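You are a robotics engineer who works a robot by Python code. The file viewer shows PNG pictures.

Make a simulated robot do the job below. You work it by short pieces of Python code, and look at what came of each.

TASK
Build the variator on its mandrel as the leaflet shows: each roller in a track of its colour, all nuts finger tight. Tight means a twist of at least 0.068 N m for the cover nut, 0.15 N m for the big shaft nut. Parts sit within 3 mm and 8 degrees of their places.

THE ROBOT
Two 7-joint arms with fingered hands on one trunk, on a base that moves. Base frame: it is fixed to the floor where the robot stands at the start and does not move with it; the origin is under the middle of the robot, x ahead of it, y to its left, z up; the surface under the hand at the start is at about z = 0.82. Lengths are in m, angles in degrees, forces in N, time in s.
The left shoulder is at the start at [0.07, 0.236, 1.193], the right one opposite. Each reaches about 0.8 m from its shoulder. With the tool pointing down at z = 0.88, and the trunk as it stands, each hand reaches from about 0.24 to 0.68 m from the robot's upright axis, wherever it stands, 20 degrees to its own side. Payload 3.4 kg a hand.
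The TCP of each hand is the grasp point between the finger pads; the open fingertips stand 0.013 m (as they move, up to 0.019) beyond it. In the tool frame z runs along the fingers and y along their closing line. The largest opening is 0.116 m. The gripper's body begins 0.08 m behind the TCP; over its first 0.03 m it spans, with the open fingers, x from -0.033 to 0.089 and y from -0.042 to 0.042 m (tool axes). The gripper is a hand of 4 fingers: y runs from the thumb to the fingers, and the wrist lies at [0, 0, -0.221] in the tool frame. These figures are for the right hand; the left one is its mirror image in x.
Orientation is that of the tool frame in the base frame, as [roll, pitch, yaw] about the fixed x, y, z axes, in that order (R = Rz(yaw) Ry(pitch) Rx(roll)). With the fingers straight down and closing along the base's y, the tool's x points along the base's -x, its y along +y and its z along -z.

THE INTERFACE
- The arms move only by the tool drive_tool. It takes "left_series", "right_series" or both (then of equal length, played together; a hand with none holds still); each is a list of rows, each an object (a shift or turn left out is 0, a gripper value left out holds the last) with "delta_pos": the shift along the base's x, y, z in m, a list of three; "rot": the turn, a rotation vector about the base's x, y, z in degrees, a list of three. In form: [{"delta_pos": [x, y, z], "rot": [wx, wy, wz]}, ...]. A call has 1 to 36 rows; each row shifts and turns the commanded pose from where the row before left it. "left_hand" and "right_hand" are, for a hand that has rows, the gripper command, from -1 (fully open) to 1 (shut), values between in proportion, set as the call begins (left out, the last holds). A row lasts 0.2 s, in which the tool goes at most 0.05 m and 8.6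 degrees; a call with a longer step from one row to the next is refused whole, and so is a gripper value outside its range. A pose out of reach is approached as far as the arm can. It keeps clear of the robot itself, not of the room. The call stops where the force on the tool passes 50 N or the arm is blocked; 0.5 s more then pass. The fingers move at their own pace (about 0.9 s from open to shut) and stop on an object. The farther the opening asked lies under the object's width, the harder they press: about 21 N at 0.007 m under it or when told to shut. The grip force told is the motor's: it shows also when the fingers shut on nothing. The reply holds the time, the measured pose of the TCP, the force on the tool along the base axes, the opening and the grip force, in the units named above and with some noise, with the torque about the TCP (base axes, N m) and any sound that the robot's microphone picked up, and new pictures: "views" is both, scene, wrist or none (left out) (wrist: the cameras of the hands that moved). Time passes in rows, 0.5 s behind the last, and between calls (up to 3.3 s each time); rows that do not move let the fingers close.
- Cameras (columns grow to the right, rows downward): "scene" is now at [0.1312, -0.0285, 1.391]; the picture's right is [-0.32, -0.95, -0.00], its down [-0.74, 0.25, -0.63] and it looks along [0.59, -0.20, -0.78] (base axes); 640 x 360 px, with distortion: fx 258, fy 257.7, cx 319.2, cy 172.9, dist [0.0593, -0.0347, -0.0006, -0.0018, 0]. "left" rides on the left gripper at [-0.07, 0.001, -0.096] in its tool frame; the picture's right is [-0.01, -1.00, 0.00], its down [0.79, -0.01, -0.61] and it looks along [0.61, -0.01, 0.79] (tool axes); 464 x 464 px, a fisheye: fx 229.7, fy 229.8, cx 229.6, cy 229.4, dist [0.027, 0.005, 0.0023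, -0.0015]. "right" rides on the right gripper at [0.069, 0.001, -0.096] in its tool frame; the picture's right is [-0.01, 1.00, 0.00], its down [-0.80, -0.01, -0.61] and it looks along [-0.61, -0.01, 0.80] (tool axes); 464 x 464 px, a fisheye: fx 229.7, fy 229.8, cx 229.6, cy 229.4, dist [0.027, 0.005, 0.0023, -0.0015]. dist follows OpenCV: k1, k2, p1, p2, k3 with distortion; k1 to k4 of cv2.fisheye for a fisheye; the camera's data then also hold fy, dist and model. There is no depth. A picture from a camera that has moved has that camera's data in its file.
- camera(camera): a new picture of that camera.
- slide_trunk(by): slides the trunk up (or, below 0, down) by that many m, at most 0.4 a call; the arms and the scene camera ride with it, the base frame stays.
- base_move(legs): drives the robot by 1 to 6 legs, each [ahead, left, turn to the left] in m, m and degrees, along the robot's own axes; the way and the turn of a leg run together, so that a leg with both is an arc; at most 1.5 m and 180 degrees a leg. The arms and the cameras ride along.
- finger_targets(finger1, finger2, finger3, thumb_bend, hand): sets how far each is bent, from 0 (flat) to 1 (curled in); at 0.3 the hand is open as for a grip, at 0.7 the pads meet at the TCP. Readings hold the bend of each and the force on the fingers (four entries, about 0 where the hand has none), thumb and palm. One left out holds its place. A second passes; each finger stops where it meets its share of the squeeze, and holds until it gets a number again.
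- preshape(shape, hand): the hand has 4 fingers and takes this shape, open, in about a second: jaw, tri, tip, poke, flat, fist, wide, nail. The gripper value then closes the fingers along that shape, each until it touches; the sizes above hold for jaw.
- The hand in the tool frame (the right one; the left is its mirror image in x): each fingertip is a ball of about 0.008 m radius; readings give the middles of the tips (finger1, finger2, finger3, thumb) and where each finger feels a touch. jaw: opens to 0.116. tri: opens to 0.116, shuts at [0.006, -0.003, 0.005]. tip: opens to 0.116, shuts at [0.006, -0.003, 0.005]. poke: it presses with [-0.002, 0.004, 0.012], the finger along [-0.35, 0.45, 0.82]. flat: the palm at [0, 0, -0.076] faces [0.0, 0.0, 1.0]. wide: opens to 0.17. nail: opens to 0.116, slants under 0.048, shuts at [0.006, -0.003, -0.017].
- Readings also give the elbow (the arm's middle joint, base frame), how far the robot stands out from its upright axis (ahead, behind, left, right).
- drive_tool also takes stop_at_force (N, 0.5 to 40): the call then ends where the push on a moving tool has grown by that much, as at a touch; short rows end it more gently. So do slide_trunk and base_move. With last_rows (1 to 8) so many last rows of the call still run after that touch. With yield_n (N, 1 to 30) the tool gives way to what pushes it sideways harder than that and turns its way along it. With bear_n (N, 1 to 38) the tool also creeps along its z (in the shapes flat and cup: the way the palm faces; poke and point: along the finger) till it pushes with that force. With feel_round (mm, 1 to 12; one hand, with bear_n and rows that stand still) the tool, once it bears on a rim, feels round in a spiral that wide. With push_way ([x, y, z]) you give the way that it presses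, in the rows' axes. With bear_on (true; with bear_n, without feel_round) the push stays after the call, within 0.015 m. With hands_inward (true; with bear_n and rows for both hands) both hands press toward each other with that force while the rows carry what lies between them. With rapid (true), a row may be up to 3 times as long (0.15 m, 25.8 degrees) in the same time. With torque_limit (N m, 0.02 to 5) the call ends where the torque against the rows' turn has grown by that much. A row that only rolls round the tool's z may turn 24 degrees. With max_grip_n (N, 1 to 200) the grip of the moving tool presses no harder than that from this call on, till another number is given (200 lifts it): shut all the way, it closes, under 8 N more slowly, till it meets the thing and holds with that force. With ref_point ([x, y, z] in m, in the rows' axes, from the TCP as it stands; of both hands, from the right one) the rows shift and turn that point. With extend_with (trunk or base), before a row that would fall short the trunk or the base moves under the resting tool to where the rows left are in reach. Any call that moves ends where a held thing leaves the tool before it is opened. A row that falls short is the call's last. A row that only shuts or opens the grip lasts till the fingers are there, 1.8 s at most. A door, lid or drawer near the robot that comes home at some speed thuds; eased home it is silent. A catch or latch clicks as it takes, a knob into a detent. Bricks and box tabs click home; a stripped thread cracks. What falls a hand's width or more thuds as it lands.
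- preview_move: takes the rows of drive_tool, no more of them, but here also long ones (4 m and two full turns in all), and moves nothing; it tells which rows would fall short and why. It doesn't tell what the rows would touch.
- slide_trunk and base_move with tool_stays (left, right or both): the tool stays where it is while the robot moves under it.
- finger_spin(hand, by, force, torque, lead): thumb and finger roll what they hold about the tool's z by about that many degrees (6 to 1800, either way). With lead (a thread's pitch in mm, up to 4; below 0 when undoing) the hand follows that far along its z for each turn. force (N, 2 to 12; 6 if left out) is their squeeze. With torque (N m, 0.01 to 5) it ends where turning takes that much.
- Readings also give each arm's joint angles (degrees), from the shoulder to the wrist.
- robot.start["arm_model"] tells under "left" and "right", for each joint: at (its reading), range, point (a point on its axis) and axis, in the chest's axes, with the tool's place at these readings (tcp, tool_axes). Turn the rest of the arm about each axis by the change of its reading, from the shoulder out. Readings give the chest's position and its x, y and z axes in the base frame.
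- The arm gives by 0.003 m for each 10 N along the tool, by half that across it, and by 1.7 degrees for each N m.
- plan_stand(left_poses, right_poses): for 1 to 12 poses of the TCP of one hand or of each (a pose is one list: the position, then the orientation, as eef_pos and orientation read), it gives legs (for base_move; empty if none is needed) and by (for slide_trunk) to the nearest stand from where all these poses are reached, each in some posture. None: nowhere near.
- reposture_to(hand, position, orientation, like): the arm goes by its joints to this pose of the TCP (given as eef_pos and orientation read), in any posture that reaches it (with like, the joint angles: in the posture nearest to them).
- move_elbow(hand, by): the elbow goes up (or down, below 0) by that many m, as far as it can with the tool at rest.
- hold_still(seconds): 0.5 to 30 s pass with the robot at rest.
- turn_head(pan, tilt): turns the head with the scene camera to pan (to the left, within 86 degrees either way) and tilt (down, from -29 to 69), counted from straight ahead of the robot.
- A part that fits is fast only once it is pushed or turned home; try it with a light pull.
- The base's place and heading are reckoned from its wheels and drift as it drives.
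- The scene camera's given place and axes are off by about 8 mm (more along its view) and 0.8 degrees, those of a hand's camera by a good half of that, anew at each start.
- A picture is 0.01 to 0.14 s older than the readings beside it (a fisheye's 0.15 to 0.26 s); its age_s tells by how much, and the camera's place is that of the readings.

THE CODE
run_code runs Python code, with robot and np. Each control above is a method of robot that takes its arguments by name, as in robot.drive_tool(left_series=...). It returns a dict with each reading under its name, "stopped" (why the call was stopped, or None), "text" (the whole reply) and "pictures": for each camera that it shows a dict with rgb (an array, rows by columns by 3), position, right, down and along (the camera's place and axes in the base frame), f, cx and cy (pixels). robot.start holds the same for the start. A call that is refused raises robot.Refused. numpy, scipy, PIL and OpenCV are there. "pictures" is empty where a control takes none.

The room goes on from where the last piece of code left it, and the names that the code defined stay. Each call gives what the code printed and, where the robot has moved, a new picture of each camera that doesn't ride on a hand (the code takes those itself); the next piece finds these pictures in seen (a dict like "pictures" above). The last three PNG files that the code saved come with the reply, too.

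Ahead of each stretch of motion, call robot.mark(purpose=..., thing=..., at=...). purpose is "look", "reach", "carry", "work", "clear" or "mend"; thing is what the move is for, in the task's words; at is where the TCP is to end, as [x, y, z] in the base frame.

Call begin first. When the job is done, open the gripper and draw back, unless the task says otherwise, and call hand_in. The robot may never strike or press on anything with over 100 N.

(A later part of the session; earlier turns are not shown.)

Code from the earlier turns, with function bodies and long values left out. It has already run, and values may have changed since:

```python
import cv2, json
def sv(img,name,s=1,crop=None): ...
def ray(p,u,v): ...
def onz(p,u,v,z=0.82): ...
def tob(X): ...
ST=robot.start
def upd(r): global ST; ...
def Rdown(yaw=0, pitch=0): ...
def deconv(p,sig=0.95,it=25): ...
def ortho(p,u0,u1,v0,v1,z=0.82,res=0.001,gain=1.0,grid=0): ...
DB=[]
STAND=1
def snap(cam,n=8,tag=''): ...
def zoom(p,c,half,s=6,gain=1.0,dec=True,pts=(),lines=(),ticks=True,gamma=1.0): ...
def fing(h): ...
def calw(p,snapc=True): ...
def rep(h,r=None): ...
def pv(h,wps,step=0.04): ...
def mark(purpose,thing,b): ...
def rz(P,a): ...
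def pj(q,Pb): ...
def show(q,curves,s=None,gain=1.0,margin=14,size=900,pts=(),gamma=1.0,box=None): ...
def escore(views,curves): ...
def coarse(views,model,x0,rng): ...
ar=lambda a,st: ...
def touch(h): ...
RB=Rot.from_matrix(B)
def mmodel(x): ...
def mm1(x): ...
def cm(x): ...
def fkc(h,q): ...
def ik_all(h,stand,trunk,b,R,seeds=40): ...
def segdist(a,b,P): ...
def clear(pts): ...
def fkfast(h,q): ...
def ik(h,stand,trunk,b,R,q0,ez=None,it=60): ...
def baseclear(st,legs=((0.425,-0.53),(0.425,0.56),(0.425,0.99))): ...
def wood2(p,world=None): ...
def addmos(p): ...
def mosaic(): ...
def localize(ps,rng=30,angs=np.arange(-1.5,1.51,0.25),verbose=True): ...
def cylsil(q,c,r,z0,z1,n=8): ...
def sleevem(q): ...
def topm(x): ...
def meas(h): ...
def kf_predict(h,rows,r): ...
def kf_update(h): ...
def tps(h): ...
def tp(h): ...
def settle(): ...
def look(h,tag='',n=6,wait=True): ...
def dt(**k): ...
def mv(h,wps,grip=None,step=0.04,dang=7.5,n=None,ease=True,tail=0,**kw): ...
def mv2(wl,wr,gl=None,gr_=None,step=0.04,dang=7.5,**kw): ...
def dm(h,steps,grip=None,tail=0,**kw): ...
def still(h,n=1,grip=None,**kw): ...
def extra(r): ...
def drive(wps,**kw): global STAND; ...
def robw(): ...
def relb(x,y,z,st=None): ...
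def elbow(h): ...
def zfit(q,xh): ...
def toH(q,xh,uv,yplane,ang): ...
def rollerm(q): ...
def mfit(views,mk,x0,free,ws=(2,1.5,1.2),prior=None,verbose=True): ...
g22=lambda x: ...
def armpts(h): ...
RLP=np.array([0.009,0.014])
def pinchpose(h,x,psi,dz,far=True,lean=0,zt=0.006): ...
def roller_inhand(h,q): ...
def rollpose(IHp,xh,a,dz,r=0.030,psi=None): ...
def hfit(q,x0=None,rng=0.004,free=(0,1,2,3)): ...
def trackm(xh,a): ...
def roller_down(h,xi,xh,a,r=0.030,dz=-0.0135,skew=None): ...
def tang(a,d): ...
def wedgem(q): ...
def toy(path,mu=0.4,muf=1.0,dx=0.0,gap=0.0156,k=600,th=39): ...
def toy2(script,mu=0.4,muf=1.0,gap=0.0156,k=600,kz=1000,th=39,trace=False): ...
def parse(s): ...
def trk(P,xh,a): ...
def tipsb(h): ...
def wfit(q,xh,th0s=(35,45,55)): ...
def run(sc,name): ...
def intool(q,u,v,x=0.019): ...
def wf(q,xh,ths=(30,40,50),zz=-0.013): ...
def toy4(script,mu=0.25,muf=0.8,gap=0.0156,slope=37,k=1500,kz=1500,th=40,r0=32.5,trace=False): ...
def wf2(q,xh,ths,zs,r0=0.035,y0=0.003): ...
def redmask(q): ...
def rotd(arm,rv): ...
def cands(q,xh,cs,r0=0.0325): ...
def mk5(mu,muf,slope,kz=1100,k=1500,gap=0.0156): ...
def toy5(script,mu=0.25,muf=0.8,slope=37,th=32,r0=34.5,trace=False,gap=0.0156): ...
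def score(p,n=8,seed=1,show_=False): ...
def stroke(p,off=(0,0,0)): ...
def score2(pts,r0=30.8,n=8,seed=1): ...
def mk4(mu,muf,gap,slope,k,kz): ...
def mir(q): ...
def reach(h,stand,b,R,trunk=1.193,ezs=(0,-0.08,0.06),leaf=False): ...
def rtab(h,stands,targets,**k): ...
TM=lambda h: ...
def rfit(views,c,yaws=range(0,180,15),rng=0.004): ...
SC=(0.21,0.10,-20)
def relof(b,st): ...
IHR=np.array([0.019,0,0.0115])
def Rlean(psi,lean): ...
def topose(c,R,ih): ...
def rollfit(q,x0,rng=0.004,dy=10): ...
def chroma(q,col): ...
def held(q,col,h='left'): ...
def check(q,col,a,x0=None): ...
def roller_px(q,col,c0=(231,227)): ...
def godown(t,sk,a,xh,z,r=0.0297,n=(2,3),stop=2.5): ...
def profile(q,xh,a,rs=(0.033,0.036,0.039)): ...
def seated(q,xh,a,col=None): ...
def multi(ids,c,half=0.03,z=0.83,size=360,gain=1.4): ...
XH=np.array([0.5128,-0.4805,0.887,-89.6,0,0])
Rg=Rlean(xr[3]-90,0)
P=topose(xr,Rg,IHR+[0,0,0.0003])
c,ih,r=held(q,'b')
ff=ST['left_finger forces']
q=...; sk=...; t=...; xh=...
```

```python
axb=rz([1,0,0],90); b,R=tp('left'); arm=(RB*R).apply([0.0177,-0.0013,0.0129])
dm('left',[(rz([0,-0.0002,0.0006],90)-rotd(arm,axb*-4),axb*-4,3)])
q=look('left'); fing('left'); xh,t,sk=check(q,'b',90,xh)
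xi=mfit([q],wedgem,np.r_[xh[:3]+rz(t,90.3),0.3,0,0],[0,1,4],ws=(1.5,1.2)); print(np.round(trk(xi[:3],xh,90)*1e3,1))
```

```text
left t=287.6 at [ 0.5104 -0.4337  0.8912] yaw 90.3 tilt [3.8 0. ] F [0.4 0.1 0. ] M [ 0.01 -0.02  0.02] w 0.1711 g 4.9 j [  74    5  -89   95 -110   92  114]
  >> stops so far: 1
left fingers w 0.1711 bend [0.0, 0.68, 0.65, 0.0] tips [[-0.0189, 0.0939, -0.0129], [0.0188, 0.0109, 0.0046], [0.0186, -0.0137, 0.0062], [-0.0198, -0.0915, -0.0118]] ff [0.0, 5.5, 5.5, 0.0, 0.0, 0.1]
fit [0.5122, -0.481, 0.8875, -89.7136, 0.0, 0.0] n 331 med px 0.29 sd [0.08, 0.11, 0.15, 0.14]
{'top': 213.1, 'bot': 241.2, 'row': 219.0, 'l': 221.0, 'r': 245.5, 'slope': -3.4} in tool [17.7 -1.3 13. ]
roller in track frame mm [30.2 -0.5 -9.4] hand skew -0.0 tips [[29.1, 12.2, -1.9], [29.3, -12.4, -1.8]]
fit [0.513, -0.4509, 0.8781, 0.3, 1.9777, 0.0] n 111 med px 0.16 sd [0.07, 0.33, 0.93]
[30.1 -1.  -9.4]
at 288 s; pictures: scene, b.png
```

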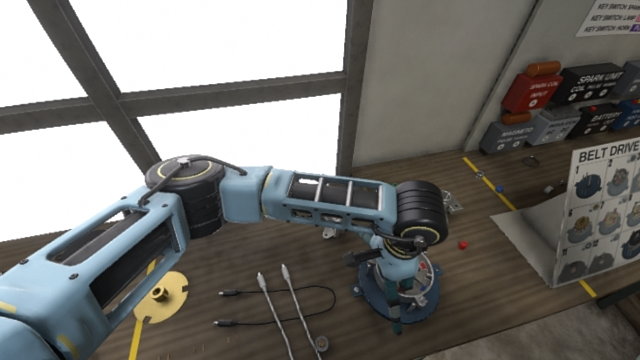

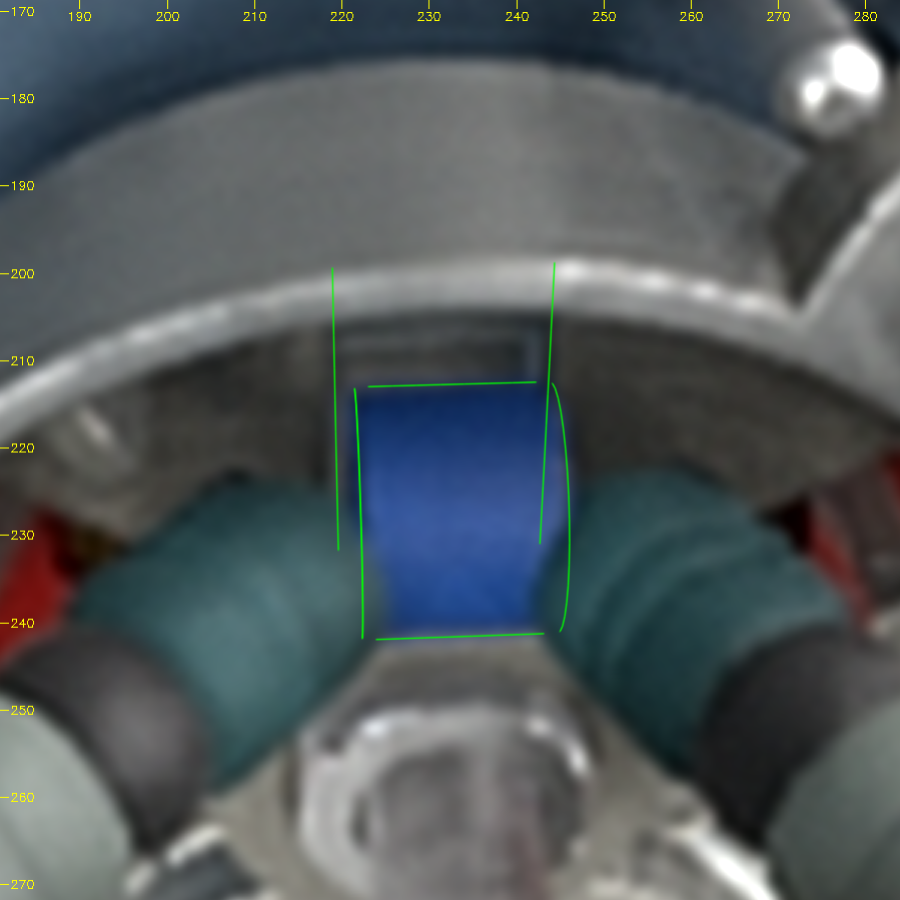

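```python
dm('left',[(rz([0,0.0004,-0.001],90),0,1),([0,0,-0.004],0,4)],stop_at_force=3)
fing('left'); q=look('left'); touch('left'); xh,t,sk=check(q,'b',90,xh)
```

```text
left t=289.4 at [ 0.5099 -0.4331  0.8859] yaw 90.3 tilt [3.9 0.1] F [ 0.9 -0.6 -0.2] M [ 0.    0.02 -0.02] w 0.1711 g 5.7 j [  73    5  -90   95 -110   92  114]
  >> stops so far: 1
left fingers w 0.1711 bend [0.0, 0.68, 0.65, 0.0] tips [[-0.0189, 0.0939, -0.0129], [0.0188, 0.0109, 0.0046], [0.0186, -0.0137, 0.0062], [-0.0198, -0.0915, -0.0118]] ff [0.0, 5.4, 5.6, 0.0, 0.0, 0.0]
touch [None, [0.0191, 0.0049, 0.0048], [0.019, -0.0096, 0.0058], None] meanF [ 0.2   0.02 -0.11]
fit [0.512, -0.4813, 0.8874, -89.7477, 0.0, 0.0] n 334 med px 0.27 sd [0.08, 0.12, 0.17, 0.14]
{'top': 213.1, 'bot': 241.6, 'row': 219.0, 'l': 221.1, 'r': 244.9, 'slope': -2.2} in tool [17.8 -1.2 12.9]
roller in track frame mm [ 30.4   0.2 -14.7] hand skew 0.0 tips [[29.4, 12.8, -7.2], [29.6, -11.8, -7.2]]
at 290 s; pictures: scene, b.png
```

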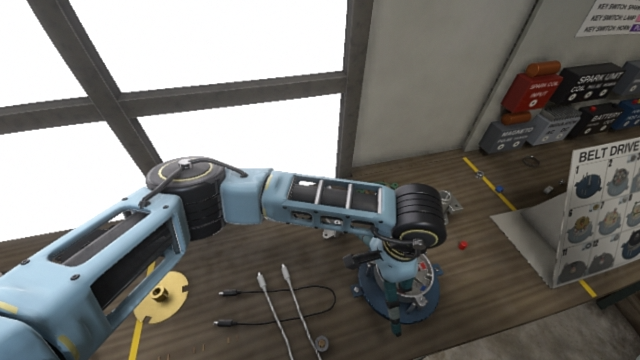

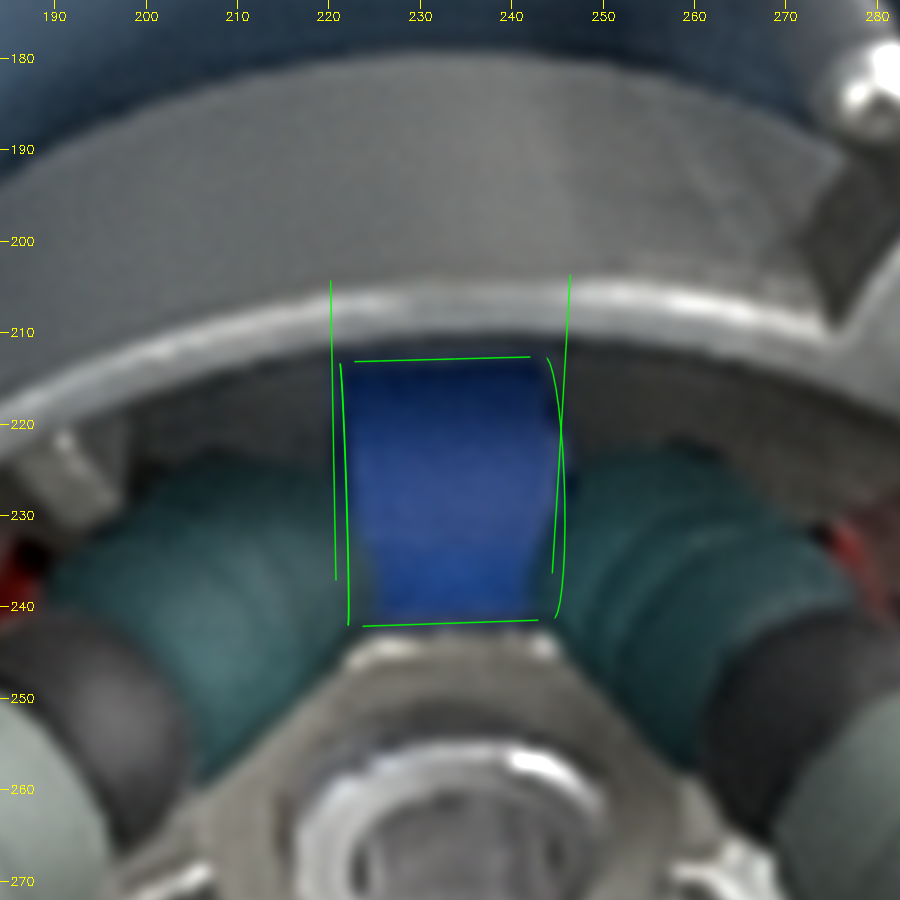

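```python
mark('clear','blue roller',tp('left')[0]+[0,0,0.06])
upd(robot.finger_targets(hand='left',finger2=0.635,finger3=0.62)); fing('left')
q=look('left',wait=False); xh=hfit(q,xh,0.002); sv(seated(q,xh,90),'b.png')
ids=[p['id'] for p in DB if p['cam']=='left' and p['stand']==STAND and tob(calw(p)['position'])[1]>0.2]; print(ids)
ims=[]
for i in [0]+ids[:3]:
    p=calw(DB[i]); c=pj(p,[0.57,0.61,0.83])[0]; print(i,c,np.round(tob(p['position']),2))
    ims.append(cv2.resize(zoom(p,c,22,8,1.5),(360,360)))
p=calw(DB[0]); sv(np.vstack([np.hstack(ims),cv2.resize(ortho(deconv(p,0.55,12),0.40,0.72,0.3,0.9,0.825,0.00042,1.3,0.05),(1440,768))]),'a.png')
```

```text
left fingers w 0.1711 bend [0.0, 0.63, 0.62, 0.0] tips [[-0.0189, 0.0939, -0.0129], [0.0196, 0.0181, 0.0055], [0.0191, -0.0205, 0.006], [-0.0198, -0.0915, -0.0118]] ff [0.0, 0.3, 0.1, 0.0, 0.0, 0.0]
fit [0.512, -0.4813, 0.8873, -89.8385, 0.0, 0.0] n 339 med px 0.29 sd [0.09, 0.14, 0.16, 0.14]
fit [0.5113, -0.4516, 0.8688, 180.1615, 0.0, 0.0] n 64 med px 0.19 sd [0.14, 0.18]
seated? [ 29.7   0.7 -18.5]
[110, 111, 117, 118]
0 [ 66.7355 186.3802] [ 0.14 -0.    1.38]
110 [  7.0744 251.5382] [0.73 0.31 0.98]
111 [  6.4852 290.6682] [0.73 0.3  0.94]
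117 [  54.8274 -109.9875] [0.57 0.39 0.98]
at 291 s; pictures: scene, b.png, a.png
```

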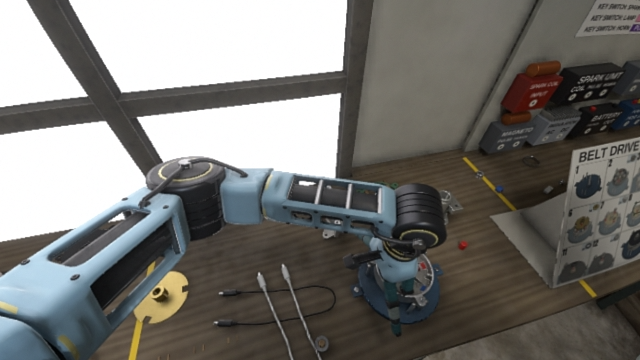

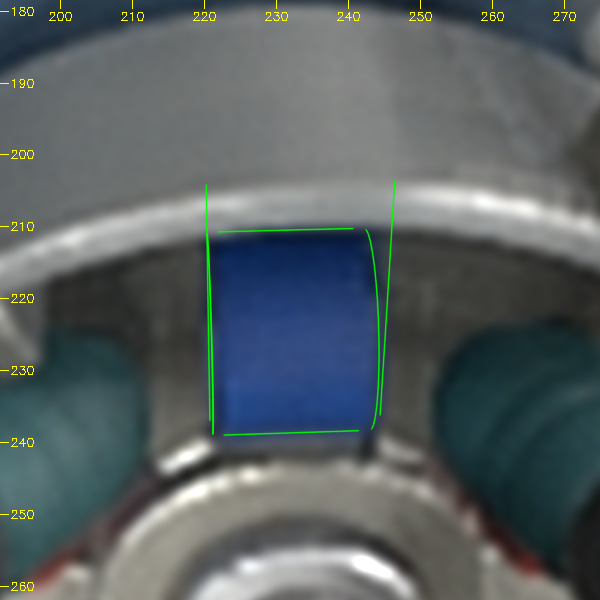

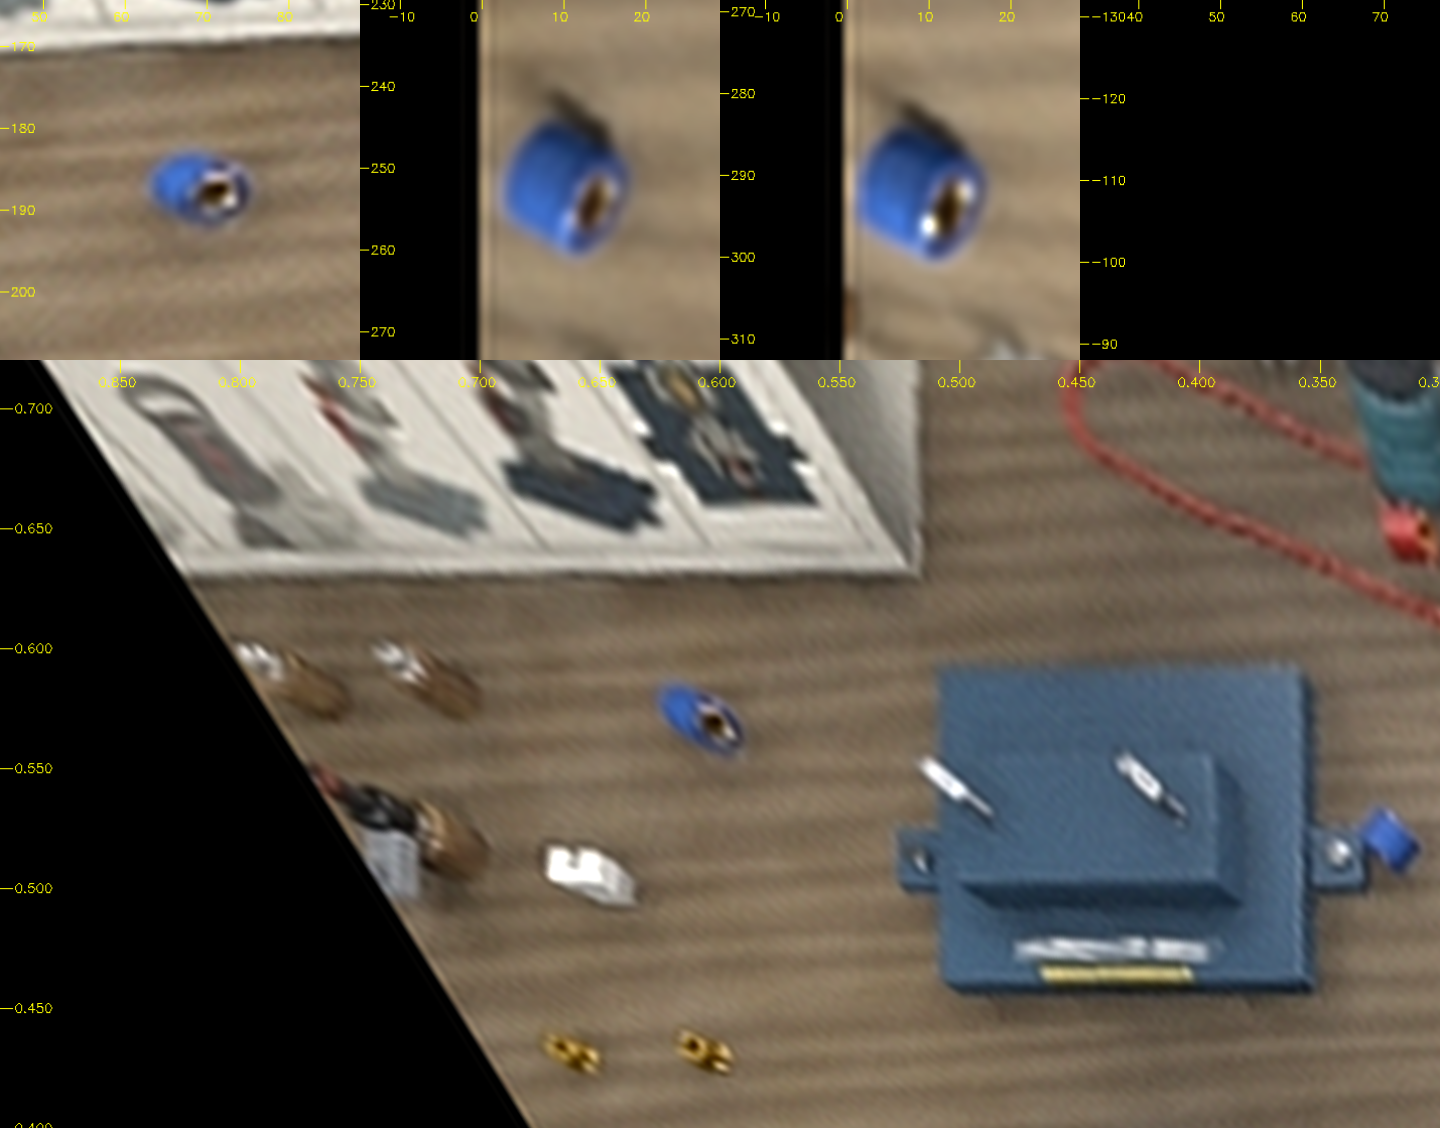

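```python
vs=[calw(DB[i]) for i in (0,110,111)]
xs=[]
for p in vs:
    best=None
    for y in (45,60,75,90):
        x0=np.array([0.567,0.603,0.8296,y,0,0]); x1=coarse([p],rollerm(p),x0,{0:ar(0.012,0.002),1:ar(0.012,0.002)}); s=escore([p],rollerm(p)(x1))
        if best is None or s>best[0]: best=(s,x1)
    xs.append(mfit([p],rollerm,best[1],[0,1,3],ws=(1.5,1.2)))
sv(np.hstack([show(p,rollerm(p)(x),margin=8,gain=1.5,size=450) for p,x in zip(vs,xs)]),'a.png')
# the second leaflet's slope from its right edge, in two views
p0=calw(DB[0]); print(np.round(tob(onz(p0,115,168,0.821)),3))
d=tob(ray(p0,74,45)); o=tob(p0['position']); print('top corner if at v=0.515',np.round(o+d*(0.515-o[1])/d[1],3))
```

```text
fit [0.5662, 0.602, 0.8296, 56.0799, 0.0, 0.0] n 64 med px 0.14 sd [0.47, 0.51, 3.11]
fit [0.5686, 0.603, 0.8296, 61.3775, 0.0, 0.0] n 64 med px 0.16 sd [0.47, 0.55, 3.25]
fit [0.5674, 0.607, 0.8296, 44.2549, 0.0, 0.0] n 62 med px 0.29 sd [0.69, 1.02, 3.84]
[0.632 0.523 0.821]
top corner if at v=0.515 [0.779 0.515 1.086]
at 291 s; pictures: a.png
```

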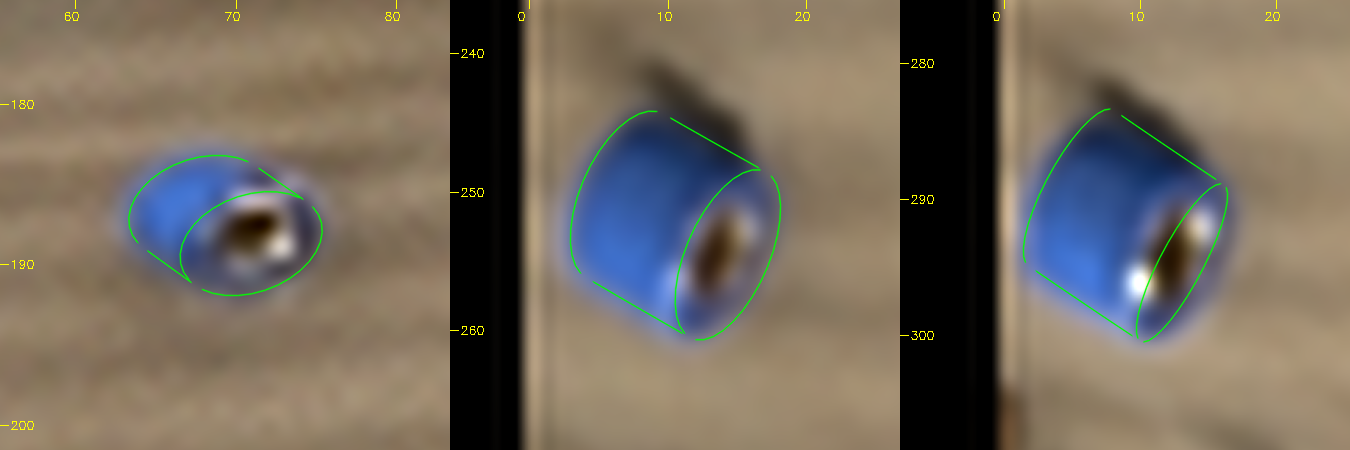

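```python
import inspect
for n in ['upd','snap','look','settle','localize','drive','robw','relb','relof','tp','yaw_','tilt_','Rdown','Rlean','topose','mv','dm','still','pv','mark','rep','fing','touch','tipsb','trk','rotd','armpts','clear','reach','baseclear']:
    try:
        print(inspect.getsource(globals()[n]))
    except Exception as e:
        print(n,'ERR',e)
```

```text
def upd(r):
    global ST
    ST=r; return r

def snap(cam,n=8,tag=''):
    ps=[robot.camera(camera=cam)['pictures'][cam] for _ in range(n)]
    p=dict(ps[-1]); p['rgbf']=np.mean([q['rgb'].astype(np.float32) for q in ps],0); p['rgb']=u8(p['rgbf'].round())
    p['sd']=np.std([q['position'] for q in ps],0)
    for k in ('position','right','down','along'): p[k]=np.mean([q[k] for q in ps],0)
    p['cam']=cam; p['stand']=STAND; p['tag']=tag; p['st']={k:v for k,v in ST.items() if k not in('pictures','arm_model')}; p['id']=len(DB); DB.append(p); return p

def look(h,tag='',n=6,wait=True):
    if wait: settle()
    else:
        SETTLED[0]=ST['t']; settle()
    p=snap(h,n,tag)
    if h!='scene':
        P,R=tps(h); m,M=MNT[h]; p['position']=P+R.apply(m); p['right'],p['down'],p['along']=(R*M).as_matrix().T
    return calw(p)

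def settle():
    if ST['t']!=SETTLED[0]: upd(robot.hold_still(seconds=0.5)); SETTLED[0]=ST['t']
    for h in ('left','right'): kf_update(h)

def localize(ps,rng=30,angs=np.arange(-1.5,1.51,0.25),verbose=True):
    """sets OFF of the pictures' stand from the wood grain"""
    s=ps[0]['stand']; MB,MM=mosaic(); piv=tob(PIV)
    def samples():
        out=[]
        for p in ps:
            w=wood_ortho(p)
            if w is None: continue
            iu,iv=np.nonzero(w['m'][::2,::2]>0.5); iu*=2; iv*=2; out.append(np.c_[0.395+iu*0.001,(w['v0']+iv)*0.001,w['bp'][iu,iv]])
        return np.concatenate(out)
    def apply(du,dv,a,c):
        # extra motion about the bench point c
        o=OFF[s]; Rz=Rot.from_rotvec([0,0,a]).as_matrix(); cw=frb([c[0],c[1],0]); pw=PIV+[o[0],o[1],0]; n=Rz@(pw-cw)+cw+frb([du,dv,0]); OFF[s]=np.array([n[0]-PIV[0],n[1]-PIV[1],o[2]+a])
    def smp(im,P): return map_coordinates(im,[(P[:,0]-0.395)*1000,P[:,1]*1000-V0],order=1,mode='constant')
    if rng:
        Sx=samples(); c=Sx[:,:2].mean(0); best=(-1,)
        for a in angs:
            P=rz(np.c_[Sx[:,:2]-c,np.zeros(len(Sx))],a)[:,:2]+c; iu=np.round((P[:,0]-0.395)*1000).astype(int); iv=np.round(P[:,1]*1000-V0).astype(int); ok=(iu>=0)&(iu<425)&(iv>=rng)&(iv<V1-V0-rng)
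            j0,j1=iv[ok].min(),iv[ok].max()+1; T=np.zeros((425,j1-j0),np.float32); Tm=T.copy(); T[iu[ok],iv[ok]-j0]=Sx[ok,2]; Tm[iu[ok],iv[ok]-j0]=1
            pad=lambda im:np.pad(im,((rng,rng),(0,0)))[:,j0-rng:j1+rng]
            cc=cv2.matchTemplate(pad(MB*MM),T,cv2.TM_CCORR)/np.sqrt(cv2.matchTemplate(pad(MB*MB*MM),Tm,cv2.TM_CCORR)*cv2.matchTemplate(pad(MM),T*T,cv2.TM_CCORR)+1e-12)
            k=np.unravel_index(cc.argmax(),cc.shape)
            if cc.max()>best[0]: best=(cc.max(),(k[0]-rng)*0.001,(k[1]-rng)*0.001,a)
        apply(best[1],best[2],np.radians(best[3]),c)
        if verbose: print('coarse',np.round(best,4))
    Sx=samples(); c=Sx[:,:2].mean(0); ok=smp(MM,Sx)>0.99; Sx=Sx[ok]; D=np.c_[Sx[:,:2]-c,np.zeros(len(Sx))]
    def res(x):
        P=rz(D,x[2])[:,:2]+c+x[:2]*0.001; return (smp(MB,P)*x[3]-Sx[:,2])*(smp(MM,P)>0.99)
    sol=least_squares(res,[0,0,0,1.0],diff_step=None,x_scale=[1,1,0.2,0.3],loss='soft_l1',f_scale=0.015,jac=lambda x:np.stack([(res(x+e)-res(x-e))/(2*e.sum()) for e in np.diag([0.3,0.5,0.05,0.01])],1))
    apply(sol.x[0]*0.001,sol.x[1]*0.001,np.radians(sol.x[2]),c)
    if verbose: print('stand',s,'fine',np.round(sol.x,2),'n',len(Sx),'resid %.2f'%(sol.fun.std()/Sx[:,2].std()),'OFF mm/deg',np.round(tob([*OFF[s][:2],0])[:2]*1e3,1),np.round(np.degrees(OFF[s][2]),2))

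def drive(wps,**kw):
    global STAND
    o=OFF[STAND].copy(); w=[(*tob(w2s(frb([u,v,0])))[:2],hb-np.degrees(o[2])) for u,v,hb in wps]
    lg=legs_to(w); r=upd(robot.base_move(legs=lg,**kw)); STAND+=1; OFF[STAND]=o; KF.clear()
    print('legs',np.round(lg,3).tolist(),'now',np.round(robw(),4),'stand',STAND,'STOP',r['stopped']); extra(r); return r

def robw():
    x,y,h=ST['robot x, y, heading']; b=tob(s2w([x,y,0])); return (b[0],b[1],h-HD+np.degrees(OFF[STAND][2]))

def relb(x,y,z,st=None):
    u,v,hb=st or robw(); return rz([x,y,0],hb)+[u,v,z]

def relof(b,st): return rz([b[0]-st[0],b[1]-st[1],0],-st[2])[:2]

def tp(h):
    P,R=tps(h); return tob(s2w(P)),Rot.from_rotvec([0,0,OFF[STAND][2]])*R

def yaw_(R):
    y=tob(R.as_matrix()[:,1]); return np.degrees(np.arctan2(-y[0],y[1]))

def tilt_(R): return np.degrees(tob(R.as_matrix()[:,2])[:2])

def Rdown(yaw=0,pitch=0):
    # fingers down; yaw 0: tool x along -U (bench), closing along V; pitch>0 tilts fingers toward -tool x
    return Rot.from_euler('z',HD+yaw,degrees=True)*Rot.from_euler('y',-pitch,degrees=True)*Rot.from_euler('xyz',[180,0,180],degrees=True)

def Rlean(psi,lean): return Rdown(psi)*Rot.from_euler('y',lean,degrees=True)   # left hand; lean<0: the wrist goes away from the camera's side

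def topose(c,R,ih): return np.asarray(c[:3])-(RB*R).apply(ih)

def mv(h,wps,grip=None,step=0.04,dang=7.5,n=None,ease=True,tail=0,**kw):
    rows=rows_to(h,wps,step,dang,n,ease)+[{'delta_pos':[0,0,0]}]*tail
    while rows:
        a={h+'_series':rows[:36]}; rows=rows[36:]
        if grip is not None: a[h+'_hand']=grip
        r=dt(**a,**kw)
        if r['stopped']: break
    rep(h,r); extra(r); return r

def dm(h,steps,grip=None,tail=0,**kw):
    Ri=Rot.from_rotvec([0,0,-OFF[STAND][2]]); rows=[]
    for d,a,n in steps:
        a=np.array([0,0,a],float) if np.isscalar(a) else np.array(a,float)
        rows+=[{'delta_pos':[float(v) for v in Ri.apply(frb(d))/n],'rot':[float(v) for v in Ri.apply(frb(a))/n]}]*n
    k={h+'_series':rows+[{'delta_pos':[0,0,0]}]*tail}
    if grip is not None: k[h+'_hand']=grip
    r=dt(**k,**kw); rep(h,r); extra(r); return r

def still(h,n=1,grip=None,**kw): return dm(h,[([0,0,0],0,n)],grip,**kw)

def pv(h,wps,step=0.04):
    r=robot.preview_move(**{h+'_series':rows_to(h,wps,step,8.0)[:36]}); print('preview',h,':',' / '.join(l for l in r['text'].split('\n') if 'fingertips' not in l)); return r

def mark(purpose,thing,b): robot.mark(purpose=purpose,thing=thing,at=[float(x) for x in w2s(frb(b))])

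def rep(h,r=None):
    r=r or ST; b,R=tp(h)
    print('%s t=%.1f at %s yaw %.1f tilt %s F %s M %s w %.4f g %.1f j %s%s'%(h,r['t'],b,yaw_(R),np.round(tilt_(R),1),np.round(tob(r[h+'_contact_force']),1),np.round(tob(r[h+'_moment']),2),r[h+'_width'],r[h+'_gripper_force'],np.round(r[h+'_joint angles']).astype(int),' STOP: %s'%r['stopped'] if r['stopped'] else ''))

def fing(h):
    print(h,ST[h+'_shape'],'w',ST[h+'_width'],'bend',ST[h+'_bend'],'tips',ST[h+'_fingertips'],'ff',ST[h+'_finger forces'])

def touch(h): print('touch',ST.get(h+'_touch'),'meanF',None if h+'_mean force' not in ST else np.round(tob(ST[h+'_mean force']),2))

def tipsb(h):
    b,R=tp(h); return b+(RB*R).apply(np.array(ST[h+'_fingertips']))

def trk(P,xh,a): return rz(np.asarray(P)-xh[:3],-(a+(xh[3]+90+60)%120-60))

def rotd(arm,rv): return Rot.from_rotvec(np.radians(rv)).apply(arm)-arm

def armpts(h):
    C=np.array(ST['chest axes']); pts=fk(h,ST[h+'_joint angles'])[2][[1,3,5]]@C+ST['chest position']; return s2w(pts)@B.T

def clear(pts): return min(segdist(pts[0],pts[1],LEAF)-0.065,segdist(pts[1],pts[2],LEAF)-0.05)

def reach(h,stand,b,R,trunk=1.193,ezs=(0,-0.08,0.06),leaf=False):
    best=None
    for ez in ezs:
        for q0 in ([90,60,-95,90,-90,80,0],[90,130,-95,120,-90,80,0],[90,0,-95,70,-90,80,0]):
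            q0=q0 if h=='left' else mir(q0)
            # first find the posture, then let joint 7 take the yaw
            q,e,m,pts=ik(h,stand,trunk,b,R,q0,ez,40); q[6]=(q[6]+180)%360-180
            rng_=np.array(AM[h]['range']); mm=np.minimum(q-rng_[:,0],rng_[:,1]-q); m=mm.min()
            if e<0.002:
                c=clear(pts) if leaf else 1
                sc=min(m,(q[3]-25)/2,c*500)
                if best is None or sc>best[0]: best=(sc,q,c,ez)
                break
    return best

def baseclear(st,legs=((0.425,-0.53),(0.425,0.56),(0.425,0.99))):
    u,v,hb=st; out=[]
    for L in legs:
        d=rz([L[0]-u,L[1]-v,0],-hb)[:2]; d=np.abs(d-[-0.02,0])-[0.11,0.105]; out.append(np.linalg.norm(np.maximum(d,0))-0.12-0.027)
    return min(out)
at 291 s; pictures: none, as the robot has not moved
```

```python
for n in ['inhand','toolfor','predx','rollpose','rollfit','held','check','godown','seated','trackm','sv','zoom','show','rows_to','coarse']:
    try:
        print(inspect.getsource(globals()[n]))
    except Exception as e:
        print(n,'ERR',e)
sv(multi([0,110,111],(0.567,0.603),0.06,0.83,420),'a')
```

```text
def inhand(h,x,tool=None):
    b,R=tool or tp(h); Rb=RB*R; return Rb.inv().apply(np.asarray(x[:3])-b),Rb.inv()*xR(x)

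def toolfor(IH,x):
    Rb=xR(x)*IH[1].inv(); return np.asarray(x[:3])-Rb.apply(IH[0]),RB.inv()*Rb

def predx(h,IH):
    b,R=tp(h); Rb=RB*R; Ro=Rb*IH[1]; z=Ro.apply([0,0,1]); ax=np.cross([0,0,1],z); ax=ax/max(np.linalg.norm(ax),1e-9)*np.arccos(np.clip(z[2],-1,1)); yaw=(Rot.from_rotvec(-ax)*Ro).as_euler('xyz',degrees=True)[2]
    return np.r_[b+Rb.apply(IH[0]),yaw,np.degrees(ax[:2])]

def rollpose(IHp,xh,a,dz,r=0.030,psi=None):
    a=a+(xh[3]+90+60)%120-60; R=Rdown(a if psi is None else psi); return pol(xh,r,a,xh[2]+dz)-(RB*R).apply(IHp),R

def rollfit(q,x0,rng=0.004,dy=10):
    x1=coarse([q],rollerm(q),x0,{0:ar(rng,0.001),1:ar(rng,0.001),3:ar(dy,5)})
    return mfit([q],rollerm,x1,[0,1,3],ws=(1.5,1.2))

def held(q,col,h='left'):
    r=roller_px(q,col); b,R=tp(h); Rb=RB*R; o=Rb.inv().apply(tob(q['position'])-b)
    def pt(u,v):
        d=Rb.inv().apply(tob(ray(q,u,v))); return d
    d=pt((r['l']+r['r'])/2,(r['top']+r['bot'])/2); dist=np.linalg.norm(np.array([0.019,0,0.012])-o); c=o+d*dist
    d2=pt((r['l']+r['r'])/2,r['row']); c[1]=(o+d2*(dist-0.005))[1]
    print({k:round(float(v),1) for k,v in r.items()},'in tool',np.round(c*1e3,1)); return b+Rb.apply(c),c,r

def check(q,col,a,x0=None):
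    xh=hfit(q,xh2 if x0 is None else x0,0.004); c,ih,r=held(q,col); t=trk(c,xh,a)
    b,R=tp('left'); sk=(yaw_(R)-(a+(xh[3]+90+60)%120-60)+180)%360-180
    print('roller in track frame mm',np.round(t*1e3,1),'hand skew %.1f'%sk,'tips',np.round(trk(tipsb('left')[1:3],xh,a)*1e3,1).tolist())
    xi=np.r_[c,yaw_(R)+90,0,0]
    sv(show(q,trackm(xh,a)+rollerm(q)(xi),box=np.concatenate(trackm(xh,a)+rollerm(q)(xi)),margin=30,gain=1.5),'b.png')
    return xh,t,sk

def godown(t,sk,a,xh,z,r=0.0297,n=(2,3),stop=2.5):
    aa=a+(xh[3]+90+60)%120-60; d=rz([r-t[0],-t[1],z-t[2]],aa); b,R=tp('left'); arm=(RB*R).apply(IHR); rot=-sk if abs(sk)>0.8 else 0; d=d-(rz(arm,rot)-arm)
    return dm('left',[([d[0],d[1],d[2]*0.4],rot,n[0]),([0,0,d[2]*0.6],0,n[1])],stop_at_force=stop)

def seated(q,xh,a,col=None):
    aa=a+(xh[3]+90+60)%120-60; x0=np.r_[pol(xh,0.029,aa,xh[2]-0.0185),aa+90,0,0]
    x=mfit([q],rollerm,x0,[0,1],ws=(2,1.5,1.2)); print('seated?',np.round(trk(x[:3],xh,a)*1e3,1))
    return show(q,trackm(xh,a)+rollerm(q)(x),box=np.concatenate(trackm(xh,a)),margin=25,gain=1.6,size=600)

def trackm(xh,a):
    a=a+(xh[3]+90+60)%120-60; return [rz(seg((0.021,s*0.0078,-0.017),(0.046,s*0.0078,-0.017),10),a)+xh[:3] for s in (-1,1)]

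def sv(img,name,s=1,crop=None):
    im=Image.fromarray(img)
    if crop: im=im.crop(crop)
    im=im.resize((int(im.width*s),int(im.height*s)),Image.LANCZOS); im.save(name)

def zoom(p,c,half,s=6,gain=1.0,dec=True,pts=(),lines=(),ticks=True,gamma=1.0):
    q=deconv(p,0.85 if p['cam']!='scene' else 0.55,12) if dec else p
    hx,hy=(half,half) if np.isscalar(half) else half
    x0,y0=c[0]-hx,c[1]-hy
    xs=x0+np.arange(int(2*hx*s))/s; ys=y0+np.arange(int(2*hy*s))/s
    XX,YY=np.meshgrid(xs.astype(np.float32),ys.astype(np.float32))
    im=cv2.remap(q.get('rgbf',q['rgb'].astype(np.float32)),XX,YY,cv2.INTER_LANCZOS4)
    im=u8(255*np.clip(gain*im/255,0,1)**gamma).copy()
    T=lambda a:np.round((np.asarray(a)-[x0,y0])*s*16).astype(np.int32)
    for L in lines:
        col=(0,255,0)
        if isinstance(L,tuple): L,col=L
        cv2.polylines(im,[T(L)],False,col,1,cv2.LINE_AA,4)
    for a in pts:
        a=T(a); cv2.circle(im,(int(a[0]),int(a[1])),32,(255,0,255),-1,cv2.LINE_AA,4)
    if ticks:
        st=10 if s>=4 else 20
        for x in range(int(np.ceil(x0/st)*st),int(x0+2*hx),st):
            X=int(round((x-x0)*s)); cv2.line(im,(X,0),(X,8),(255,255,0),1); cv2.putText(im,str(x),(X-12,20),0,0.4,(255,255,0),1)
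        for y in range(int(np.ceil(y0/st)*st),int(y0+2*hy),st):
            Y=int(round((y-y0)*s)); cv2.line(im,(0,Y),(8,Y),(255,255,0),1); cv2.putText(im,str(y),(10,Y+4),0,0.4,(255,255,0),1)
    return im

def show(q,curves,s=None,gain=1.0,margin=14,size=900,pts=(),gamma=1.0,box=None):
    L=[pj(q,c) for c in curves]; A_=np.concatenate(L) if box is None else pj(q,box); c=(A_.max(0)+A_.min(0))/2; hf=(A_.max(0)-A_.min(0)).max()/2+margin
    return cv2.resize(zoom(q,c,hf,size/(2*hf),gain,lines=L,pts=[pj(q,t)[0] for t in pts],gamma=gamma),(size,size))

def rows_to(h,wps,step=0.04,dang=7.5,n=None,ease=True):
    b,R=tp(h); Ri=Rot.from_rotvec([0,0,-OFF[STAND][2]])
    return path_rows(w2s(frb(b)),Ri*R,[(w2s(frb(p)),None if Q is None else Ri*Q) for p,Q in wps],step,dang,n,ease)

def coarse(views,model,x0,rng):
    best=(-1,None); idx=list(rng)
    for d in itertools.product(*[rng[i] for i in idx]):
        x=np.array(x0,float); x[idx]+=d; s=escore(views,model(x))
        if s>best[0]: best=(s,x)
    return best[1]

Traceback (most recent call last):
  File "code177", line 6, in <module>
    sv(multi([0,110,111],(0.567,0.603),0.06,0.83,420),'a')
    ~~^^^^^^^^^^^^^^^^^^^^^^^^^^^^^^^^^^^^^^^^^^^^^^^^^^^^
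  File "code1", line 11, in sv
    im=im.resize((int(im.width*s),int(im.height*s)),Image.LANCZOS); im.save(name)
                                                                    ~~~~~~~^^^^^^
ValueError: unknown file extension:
at 291 s; pictures: none, as the robot has not moved
```

```python
sv(multi([0,110,111],(0.567,0.603),0.06,0.83,420),'a.png')
sv(ortho(calw(DB[0]),0.38,0.86,-0.1,0.9,0.825,0.001,1.3,0.05),'b.png')
sv(DB[110]['rgb'],'c.png',2)
rep('left'); fing('left'); print(robw())
```

```text
left t=290.9 at [ 0.5096 -0.4331  0.8855] yaw 90.3 tilt [3.9 0.1] F [0.1 0.2 0.5] M [-0.01 -0.01 -0.02] w 0.1711 g 0.0 j [  73    5  -90   95 -111   92  114]
left fingers w 0.1711 bend [0.0, 0.63, 0.62, 0.0] tips [[-0.0189, 0.0939, -0.0129], [0.0196, 0.0181, 0.0055], [0.0191, -0.0205, 0.006], [-0.0198, -0.0915, -0.0118]] ff [0.0, 0.3, 0.1, 0.0, 0.0, 0.0]
(np.float64(0.19595127549734742), np.float64(-0.21644108436957757), np.float64(-24.417665522949594))
at 291 s; pictures: a.png, b.png, c.png
```

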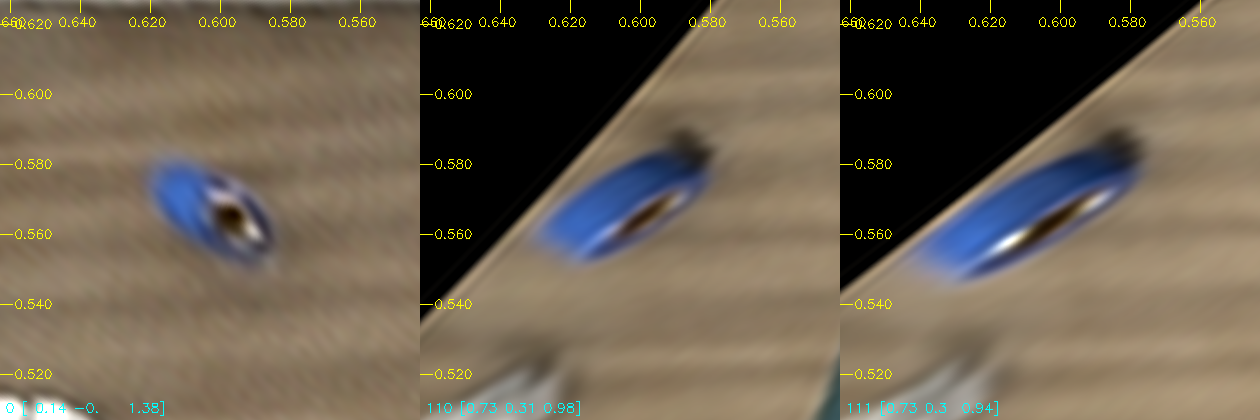

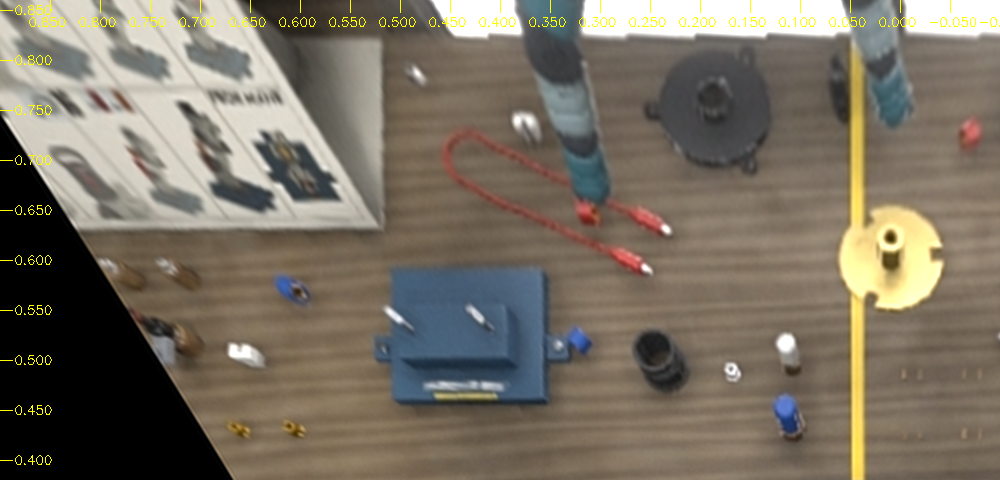

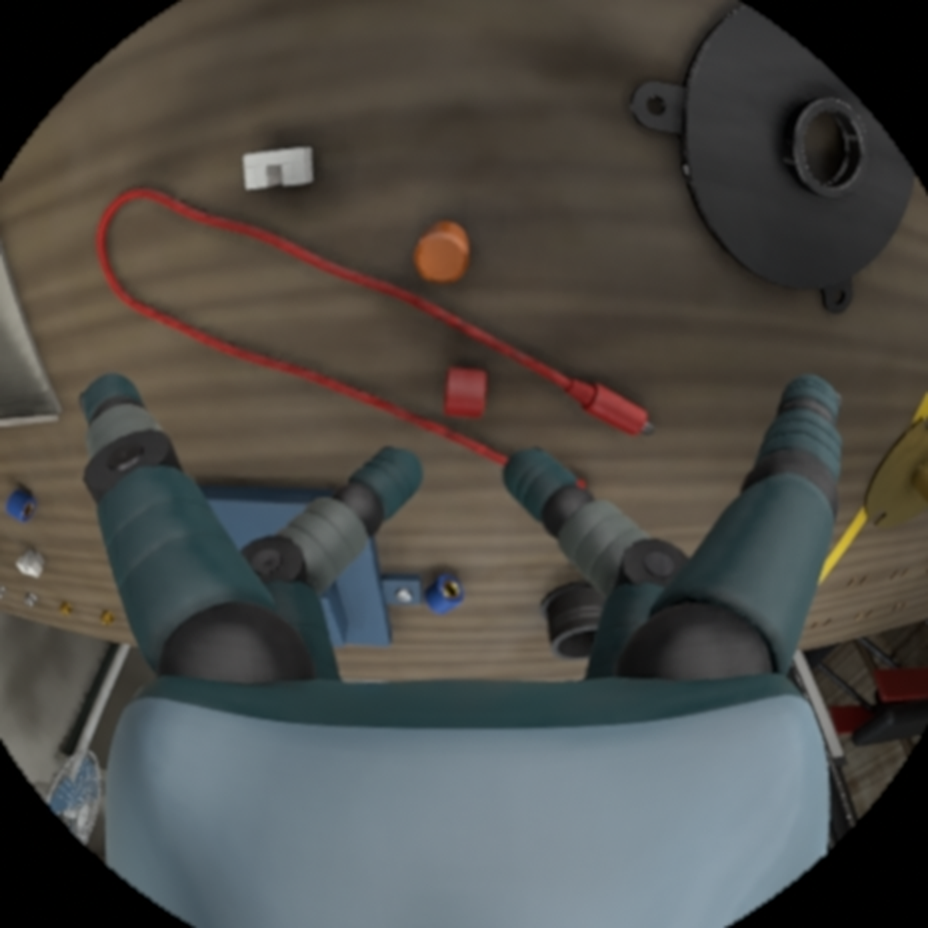

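```python
vs=[calw(DB[i]) for i in (0,110,111)]
x0=np.r_[0.567,0.603,0.8206+RLP[0],60,0,0]
best=None
for a in range(0,180,10):
    x=x0.copy(); x[3]=a
    s=sum(escore([q],rollerm(q)(x)) for q in vs)
    print(a,round(s,2),end=' | ')
xrC=mfit(vs,rollerm,x0,[0,1,3],ws=(1.5,1.2))
print(RLP)
sv(np.hstack([show(q,rollerm(q)(xrC),size=400,gain=1.4,margin=8) for q in vs]),'a.png')
Rg=Rlean(xrC[3]+90,-12); Pg=topose(xrC,Rg,IHR); print(Pg,reach('left',SC,Pg,Rg))
st=robw(); rel=relof(Pg,SC); Ph=relb(rel[0],rel[1],1.0); Rh=Rlean(xrC[3]+90+st[2]-SC[2],-12); print(rel,Ph)
b,R=tp('left')
W=[(b+[0,0,0.055],R),((0.53,-0.38,0.99),Rdown(90)),((0.58,-0.24,1.0),Rdown(95)),((0.655,-0.02,1.0),Rdown(115)),(Ph,Rh)]
pv('left',W)
```

```text
0 10.31 | 10 9.28 | 20 9.13 | 30 9.63 | 40 9.87 | 50 10.55 | 60 11.48 | 70 11.51 | 80 10.93 | 90 10.27 | 100 9.9 | 110 9.82 | 120 9.8 | 130 9.76 | 140 9.54 | 150 9.85 | 160 10.68 | 170 10.82 | fit [0.5683, 0.604, 0.8296, 53.4472, 0.0, 0.0] n 189 med px 0.37 sd [0.29, 0.34, 2.21]
[0.009 0.014]
[0.5553 0.6136 0.8448] (np.float64(27.735182813369747), array([ 54.6314, 119.2648, -96.0533, 105.835 , -89.4324,  60.2965,  60.4965]), 1, 0.06)
[0.1488 0.6007] [0.5798 0.269  1.    ]
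preview left : every row is in reach
at 291 s; pictures: scene, a.png
```

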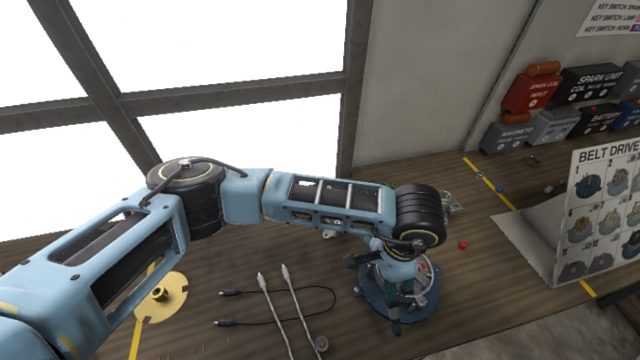

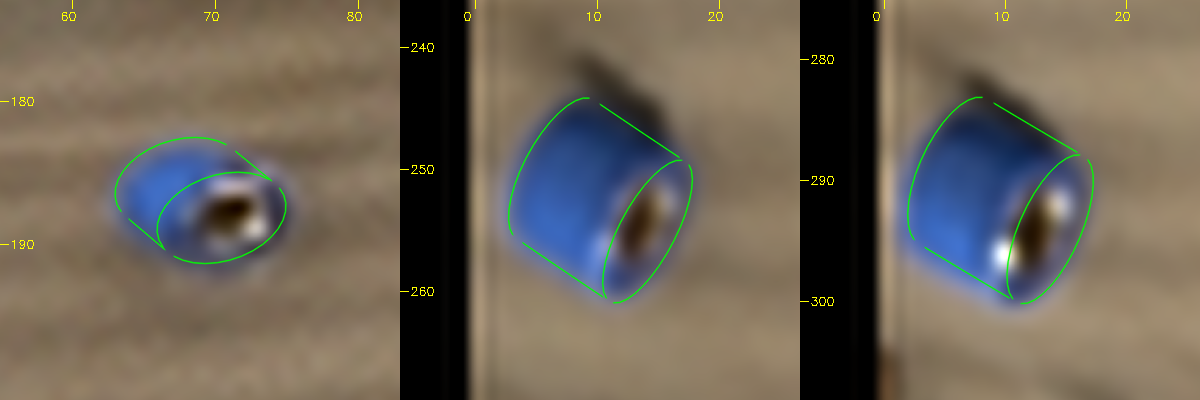

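```python
mark('clear','blue roller',b+[0,0,0.055])
r=mv('left',W[:1],step=0.03)
mark('reach','blue roller',Pg)
if not r['stopped']:
    r=mv('left',W[1:],step=0.048,dang=8)
print(relof(tp('left')[0],robw()))
```

```text
left t=292.1 at [ 0.5096 -0.4331  0.9405] yaw 90.3 tilt [3.9 0.1] F [0.5 0.4 0. ] M [-0.03  0.02 -0.02] w 0.1711 g 0.0 j [  78    5  -85   98 -105   97  115]
  >> stops so far: 1
left t=296.9 at [0.5798 0.269  1.    ] yaw 139.0 tilt [-9.   7.8] F [0.1 0.7 0.3] M [-0.02 -0.01 -0.01] w 0.1712 g 0.1 j [ 72 131 -79 110 -87  93  54]
  >> stops so far: 1
[0.1488 0.6007]
at 297 s; pictures: scene
```

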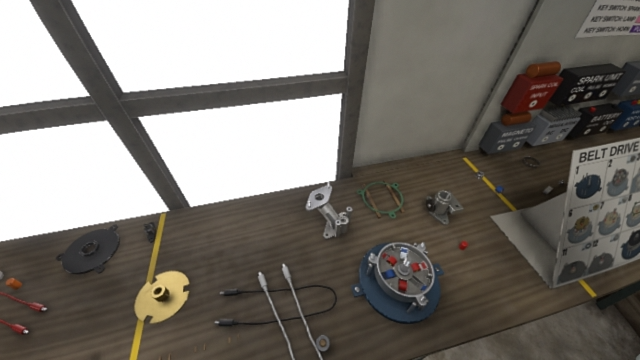

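```python
st=robw()
for h in ('left','right'):
    A_=armpts(h); print(h,[np.round(relb(*relof(p,st),p[2],SC),3).tolist() for p in A_])
print(baseclear(SC))
s0=snap('scene',4,'A clear view')
r=drive([SC])
settle(); s1=snap('scene',4); s2=look('left','C hover'); localize([s1,s2]); rep('left')
sv(s2['rgb'],'a.png',2)
```

```text
left [[0.352, 0.3, 1.195], [0.29, 0.563, 1.248], [0.592, 0.589, 1.218]]
right [[0.191, -0.144, 1.196], [0.07, -0.386, 1.149], [0.337, -0.325, 1.283]]
0.25379293637653677
legs [[-0.107, 0.298, 4.418]] now [  0.2076   0.1046 -19.9177] stand 6 STOP None
  >> stops so far: 1
coarse [ 0.8877  0.     -0.004   0.    ]
stand 6 fine [-0.01 -0.14 -0.03  1.02] n 43321 resid 0.46 OFF mm/deg [ -6.2 -14.2] -0.94
left t=300.0 at [0.5576 0.618  1.0022] yaw 143.5 tilt [-9.6  7. ] F [-0.3  0.1  0.6] M [ 0.01 -0.04  0.  ] w 0.1712 g 0.1 j [ 72 131 -79 111 -87  93  54]
at 300 s; pictures: scene, a.png
```

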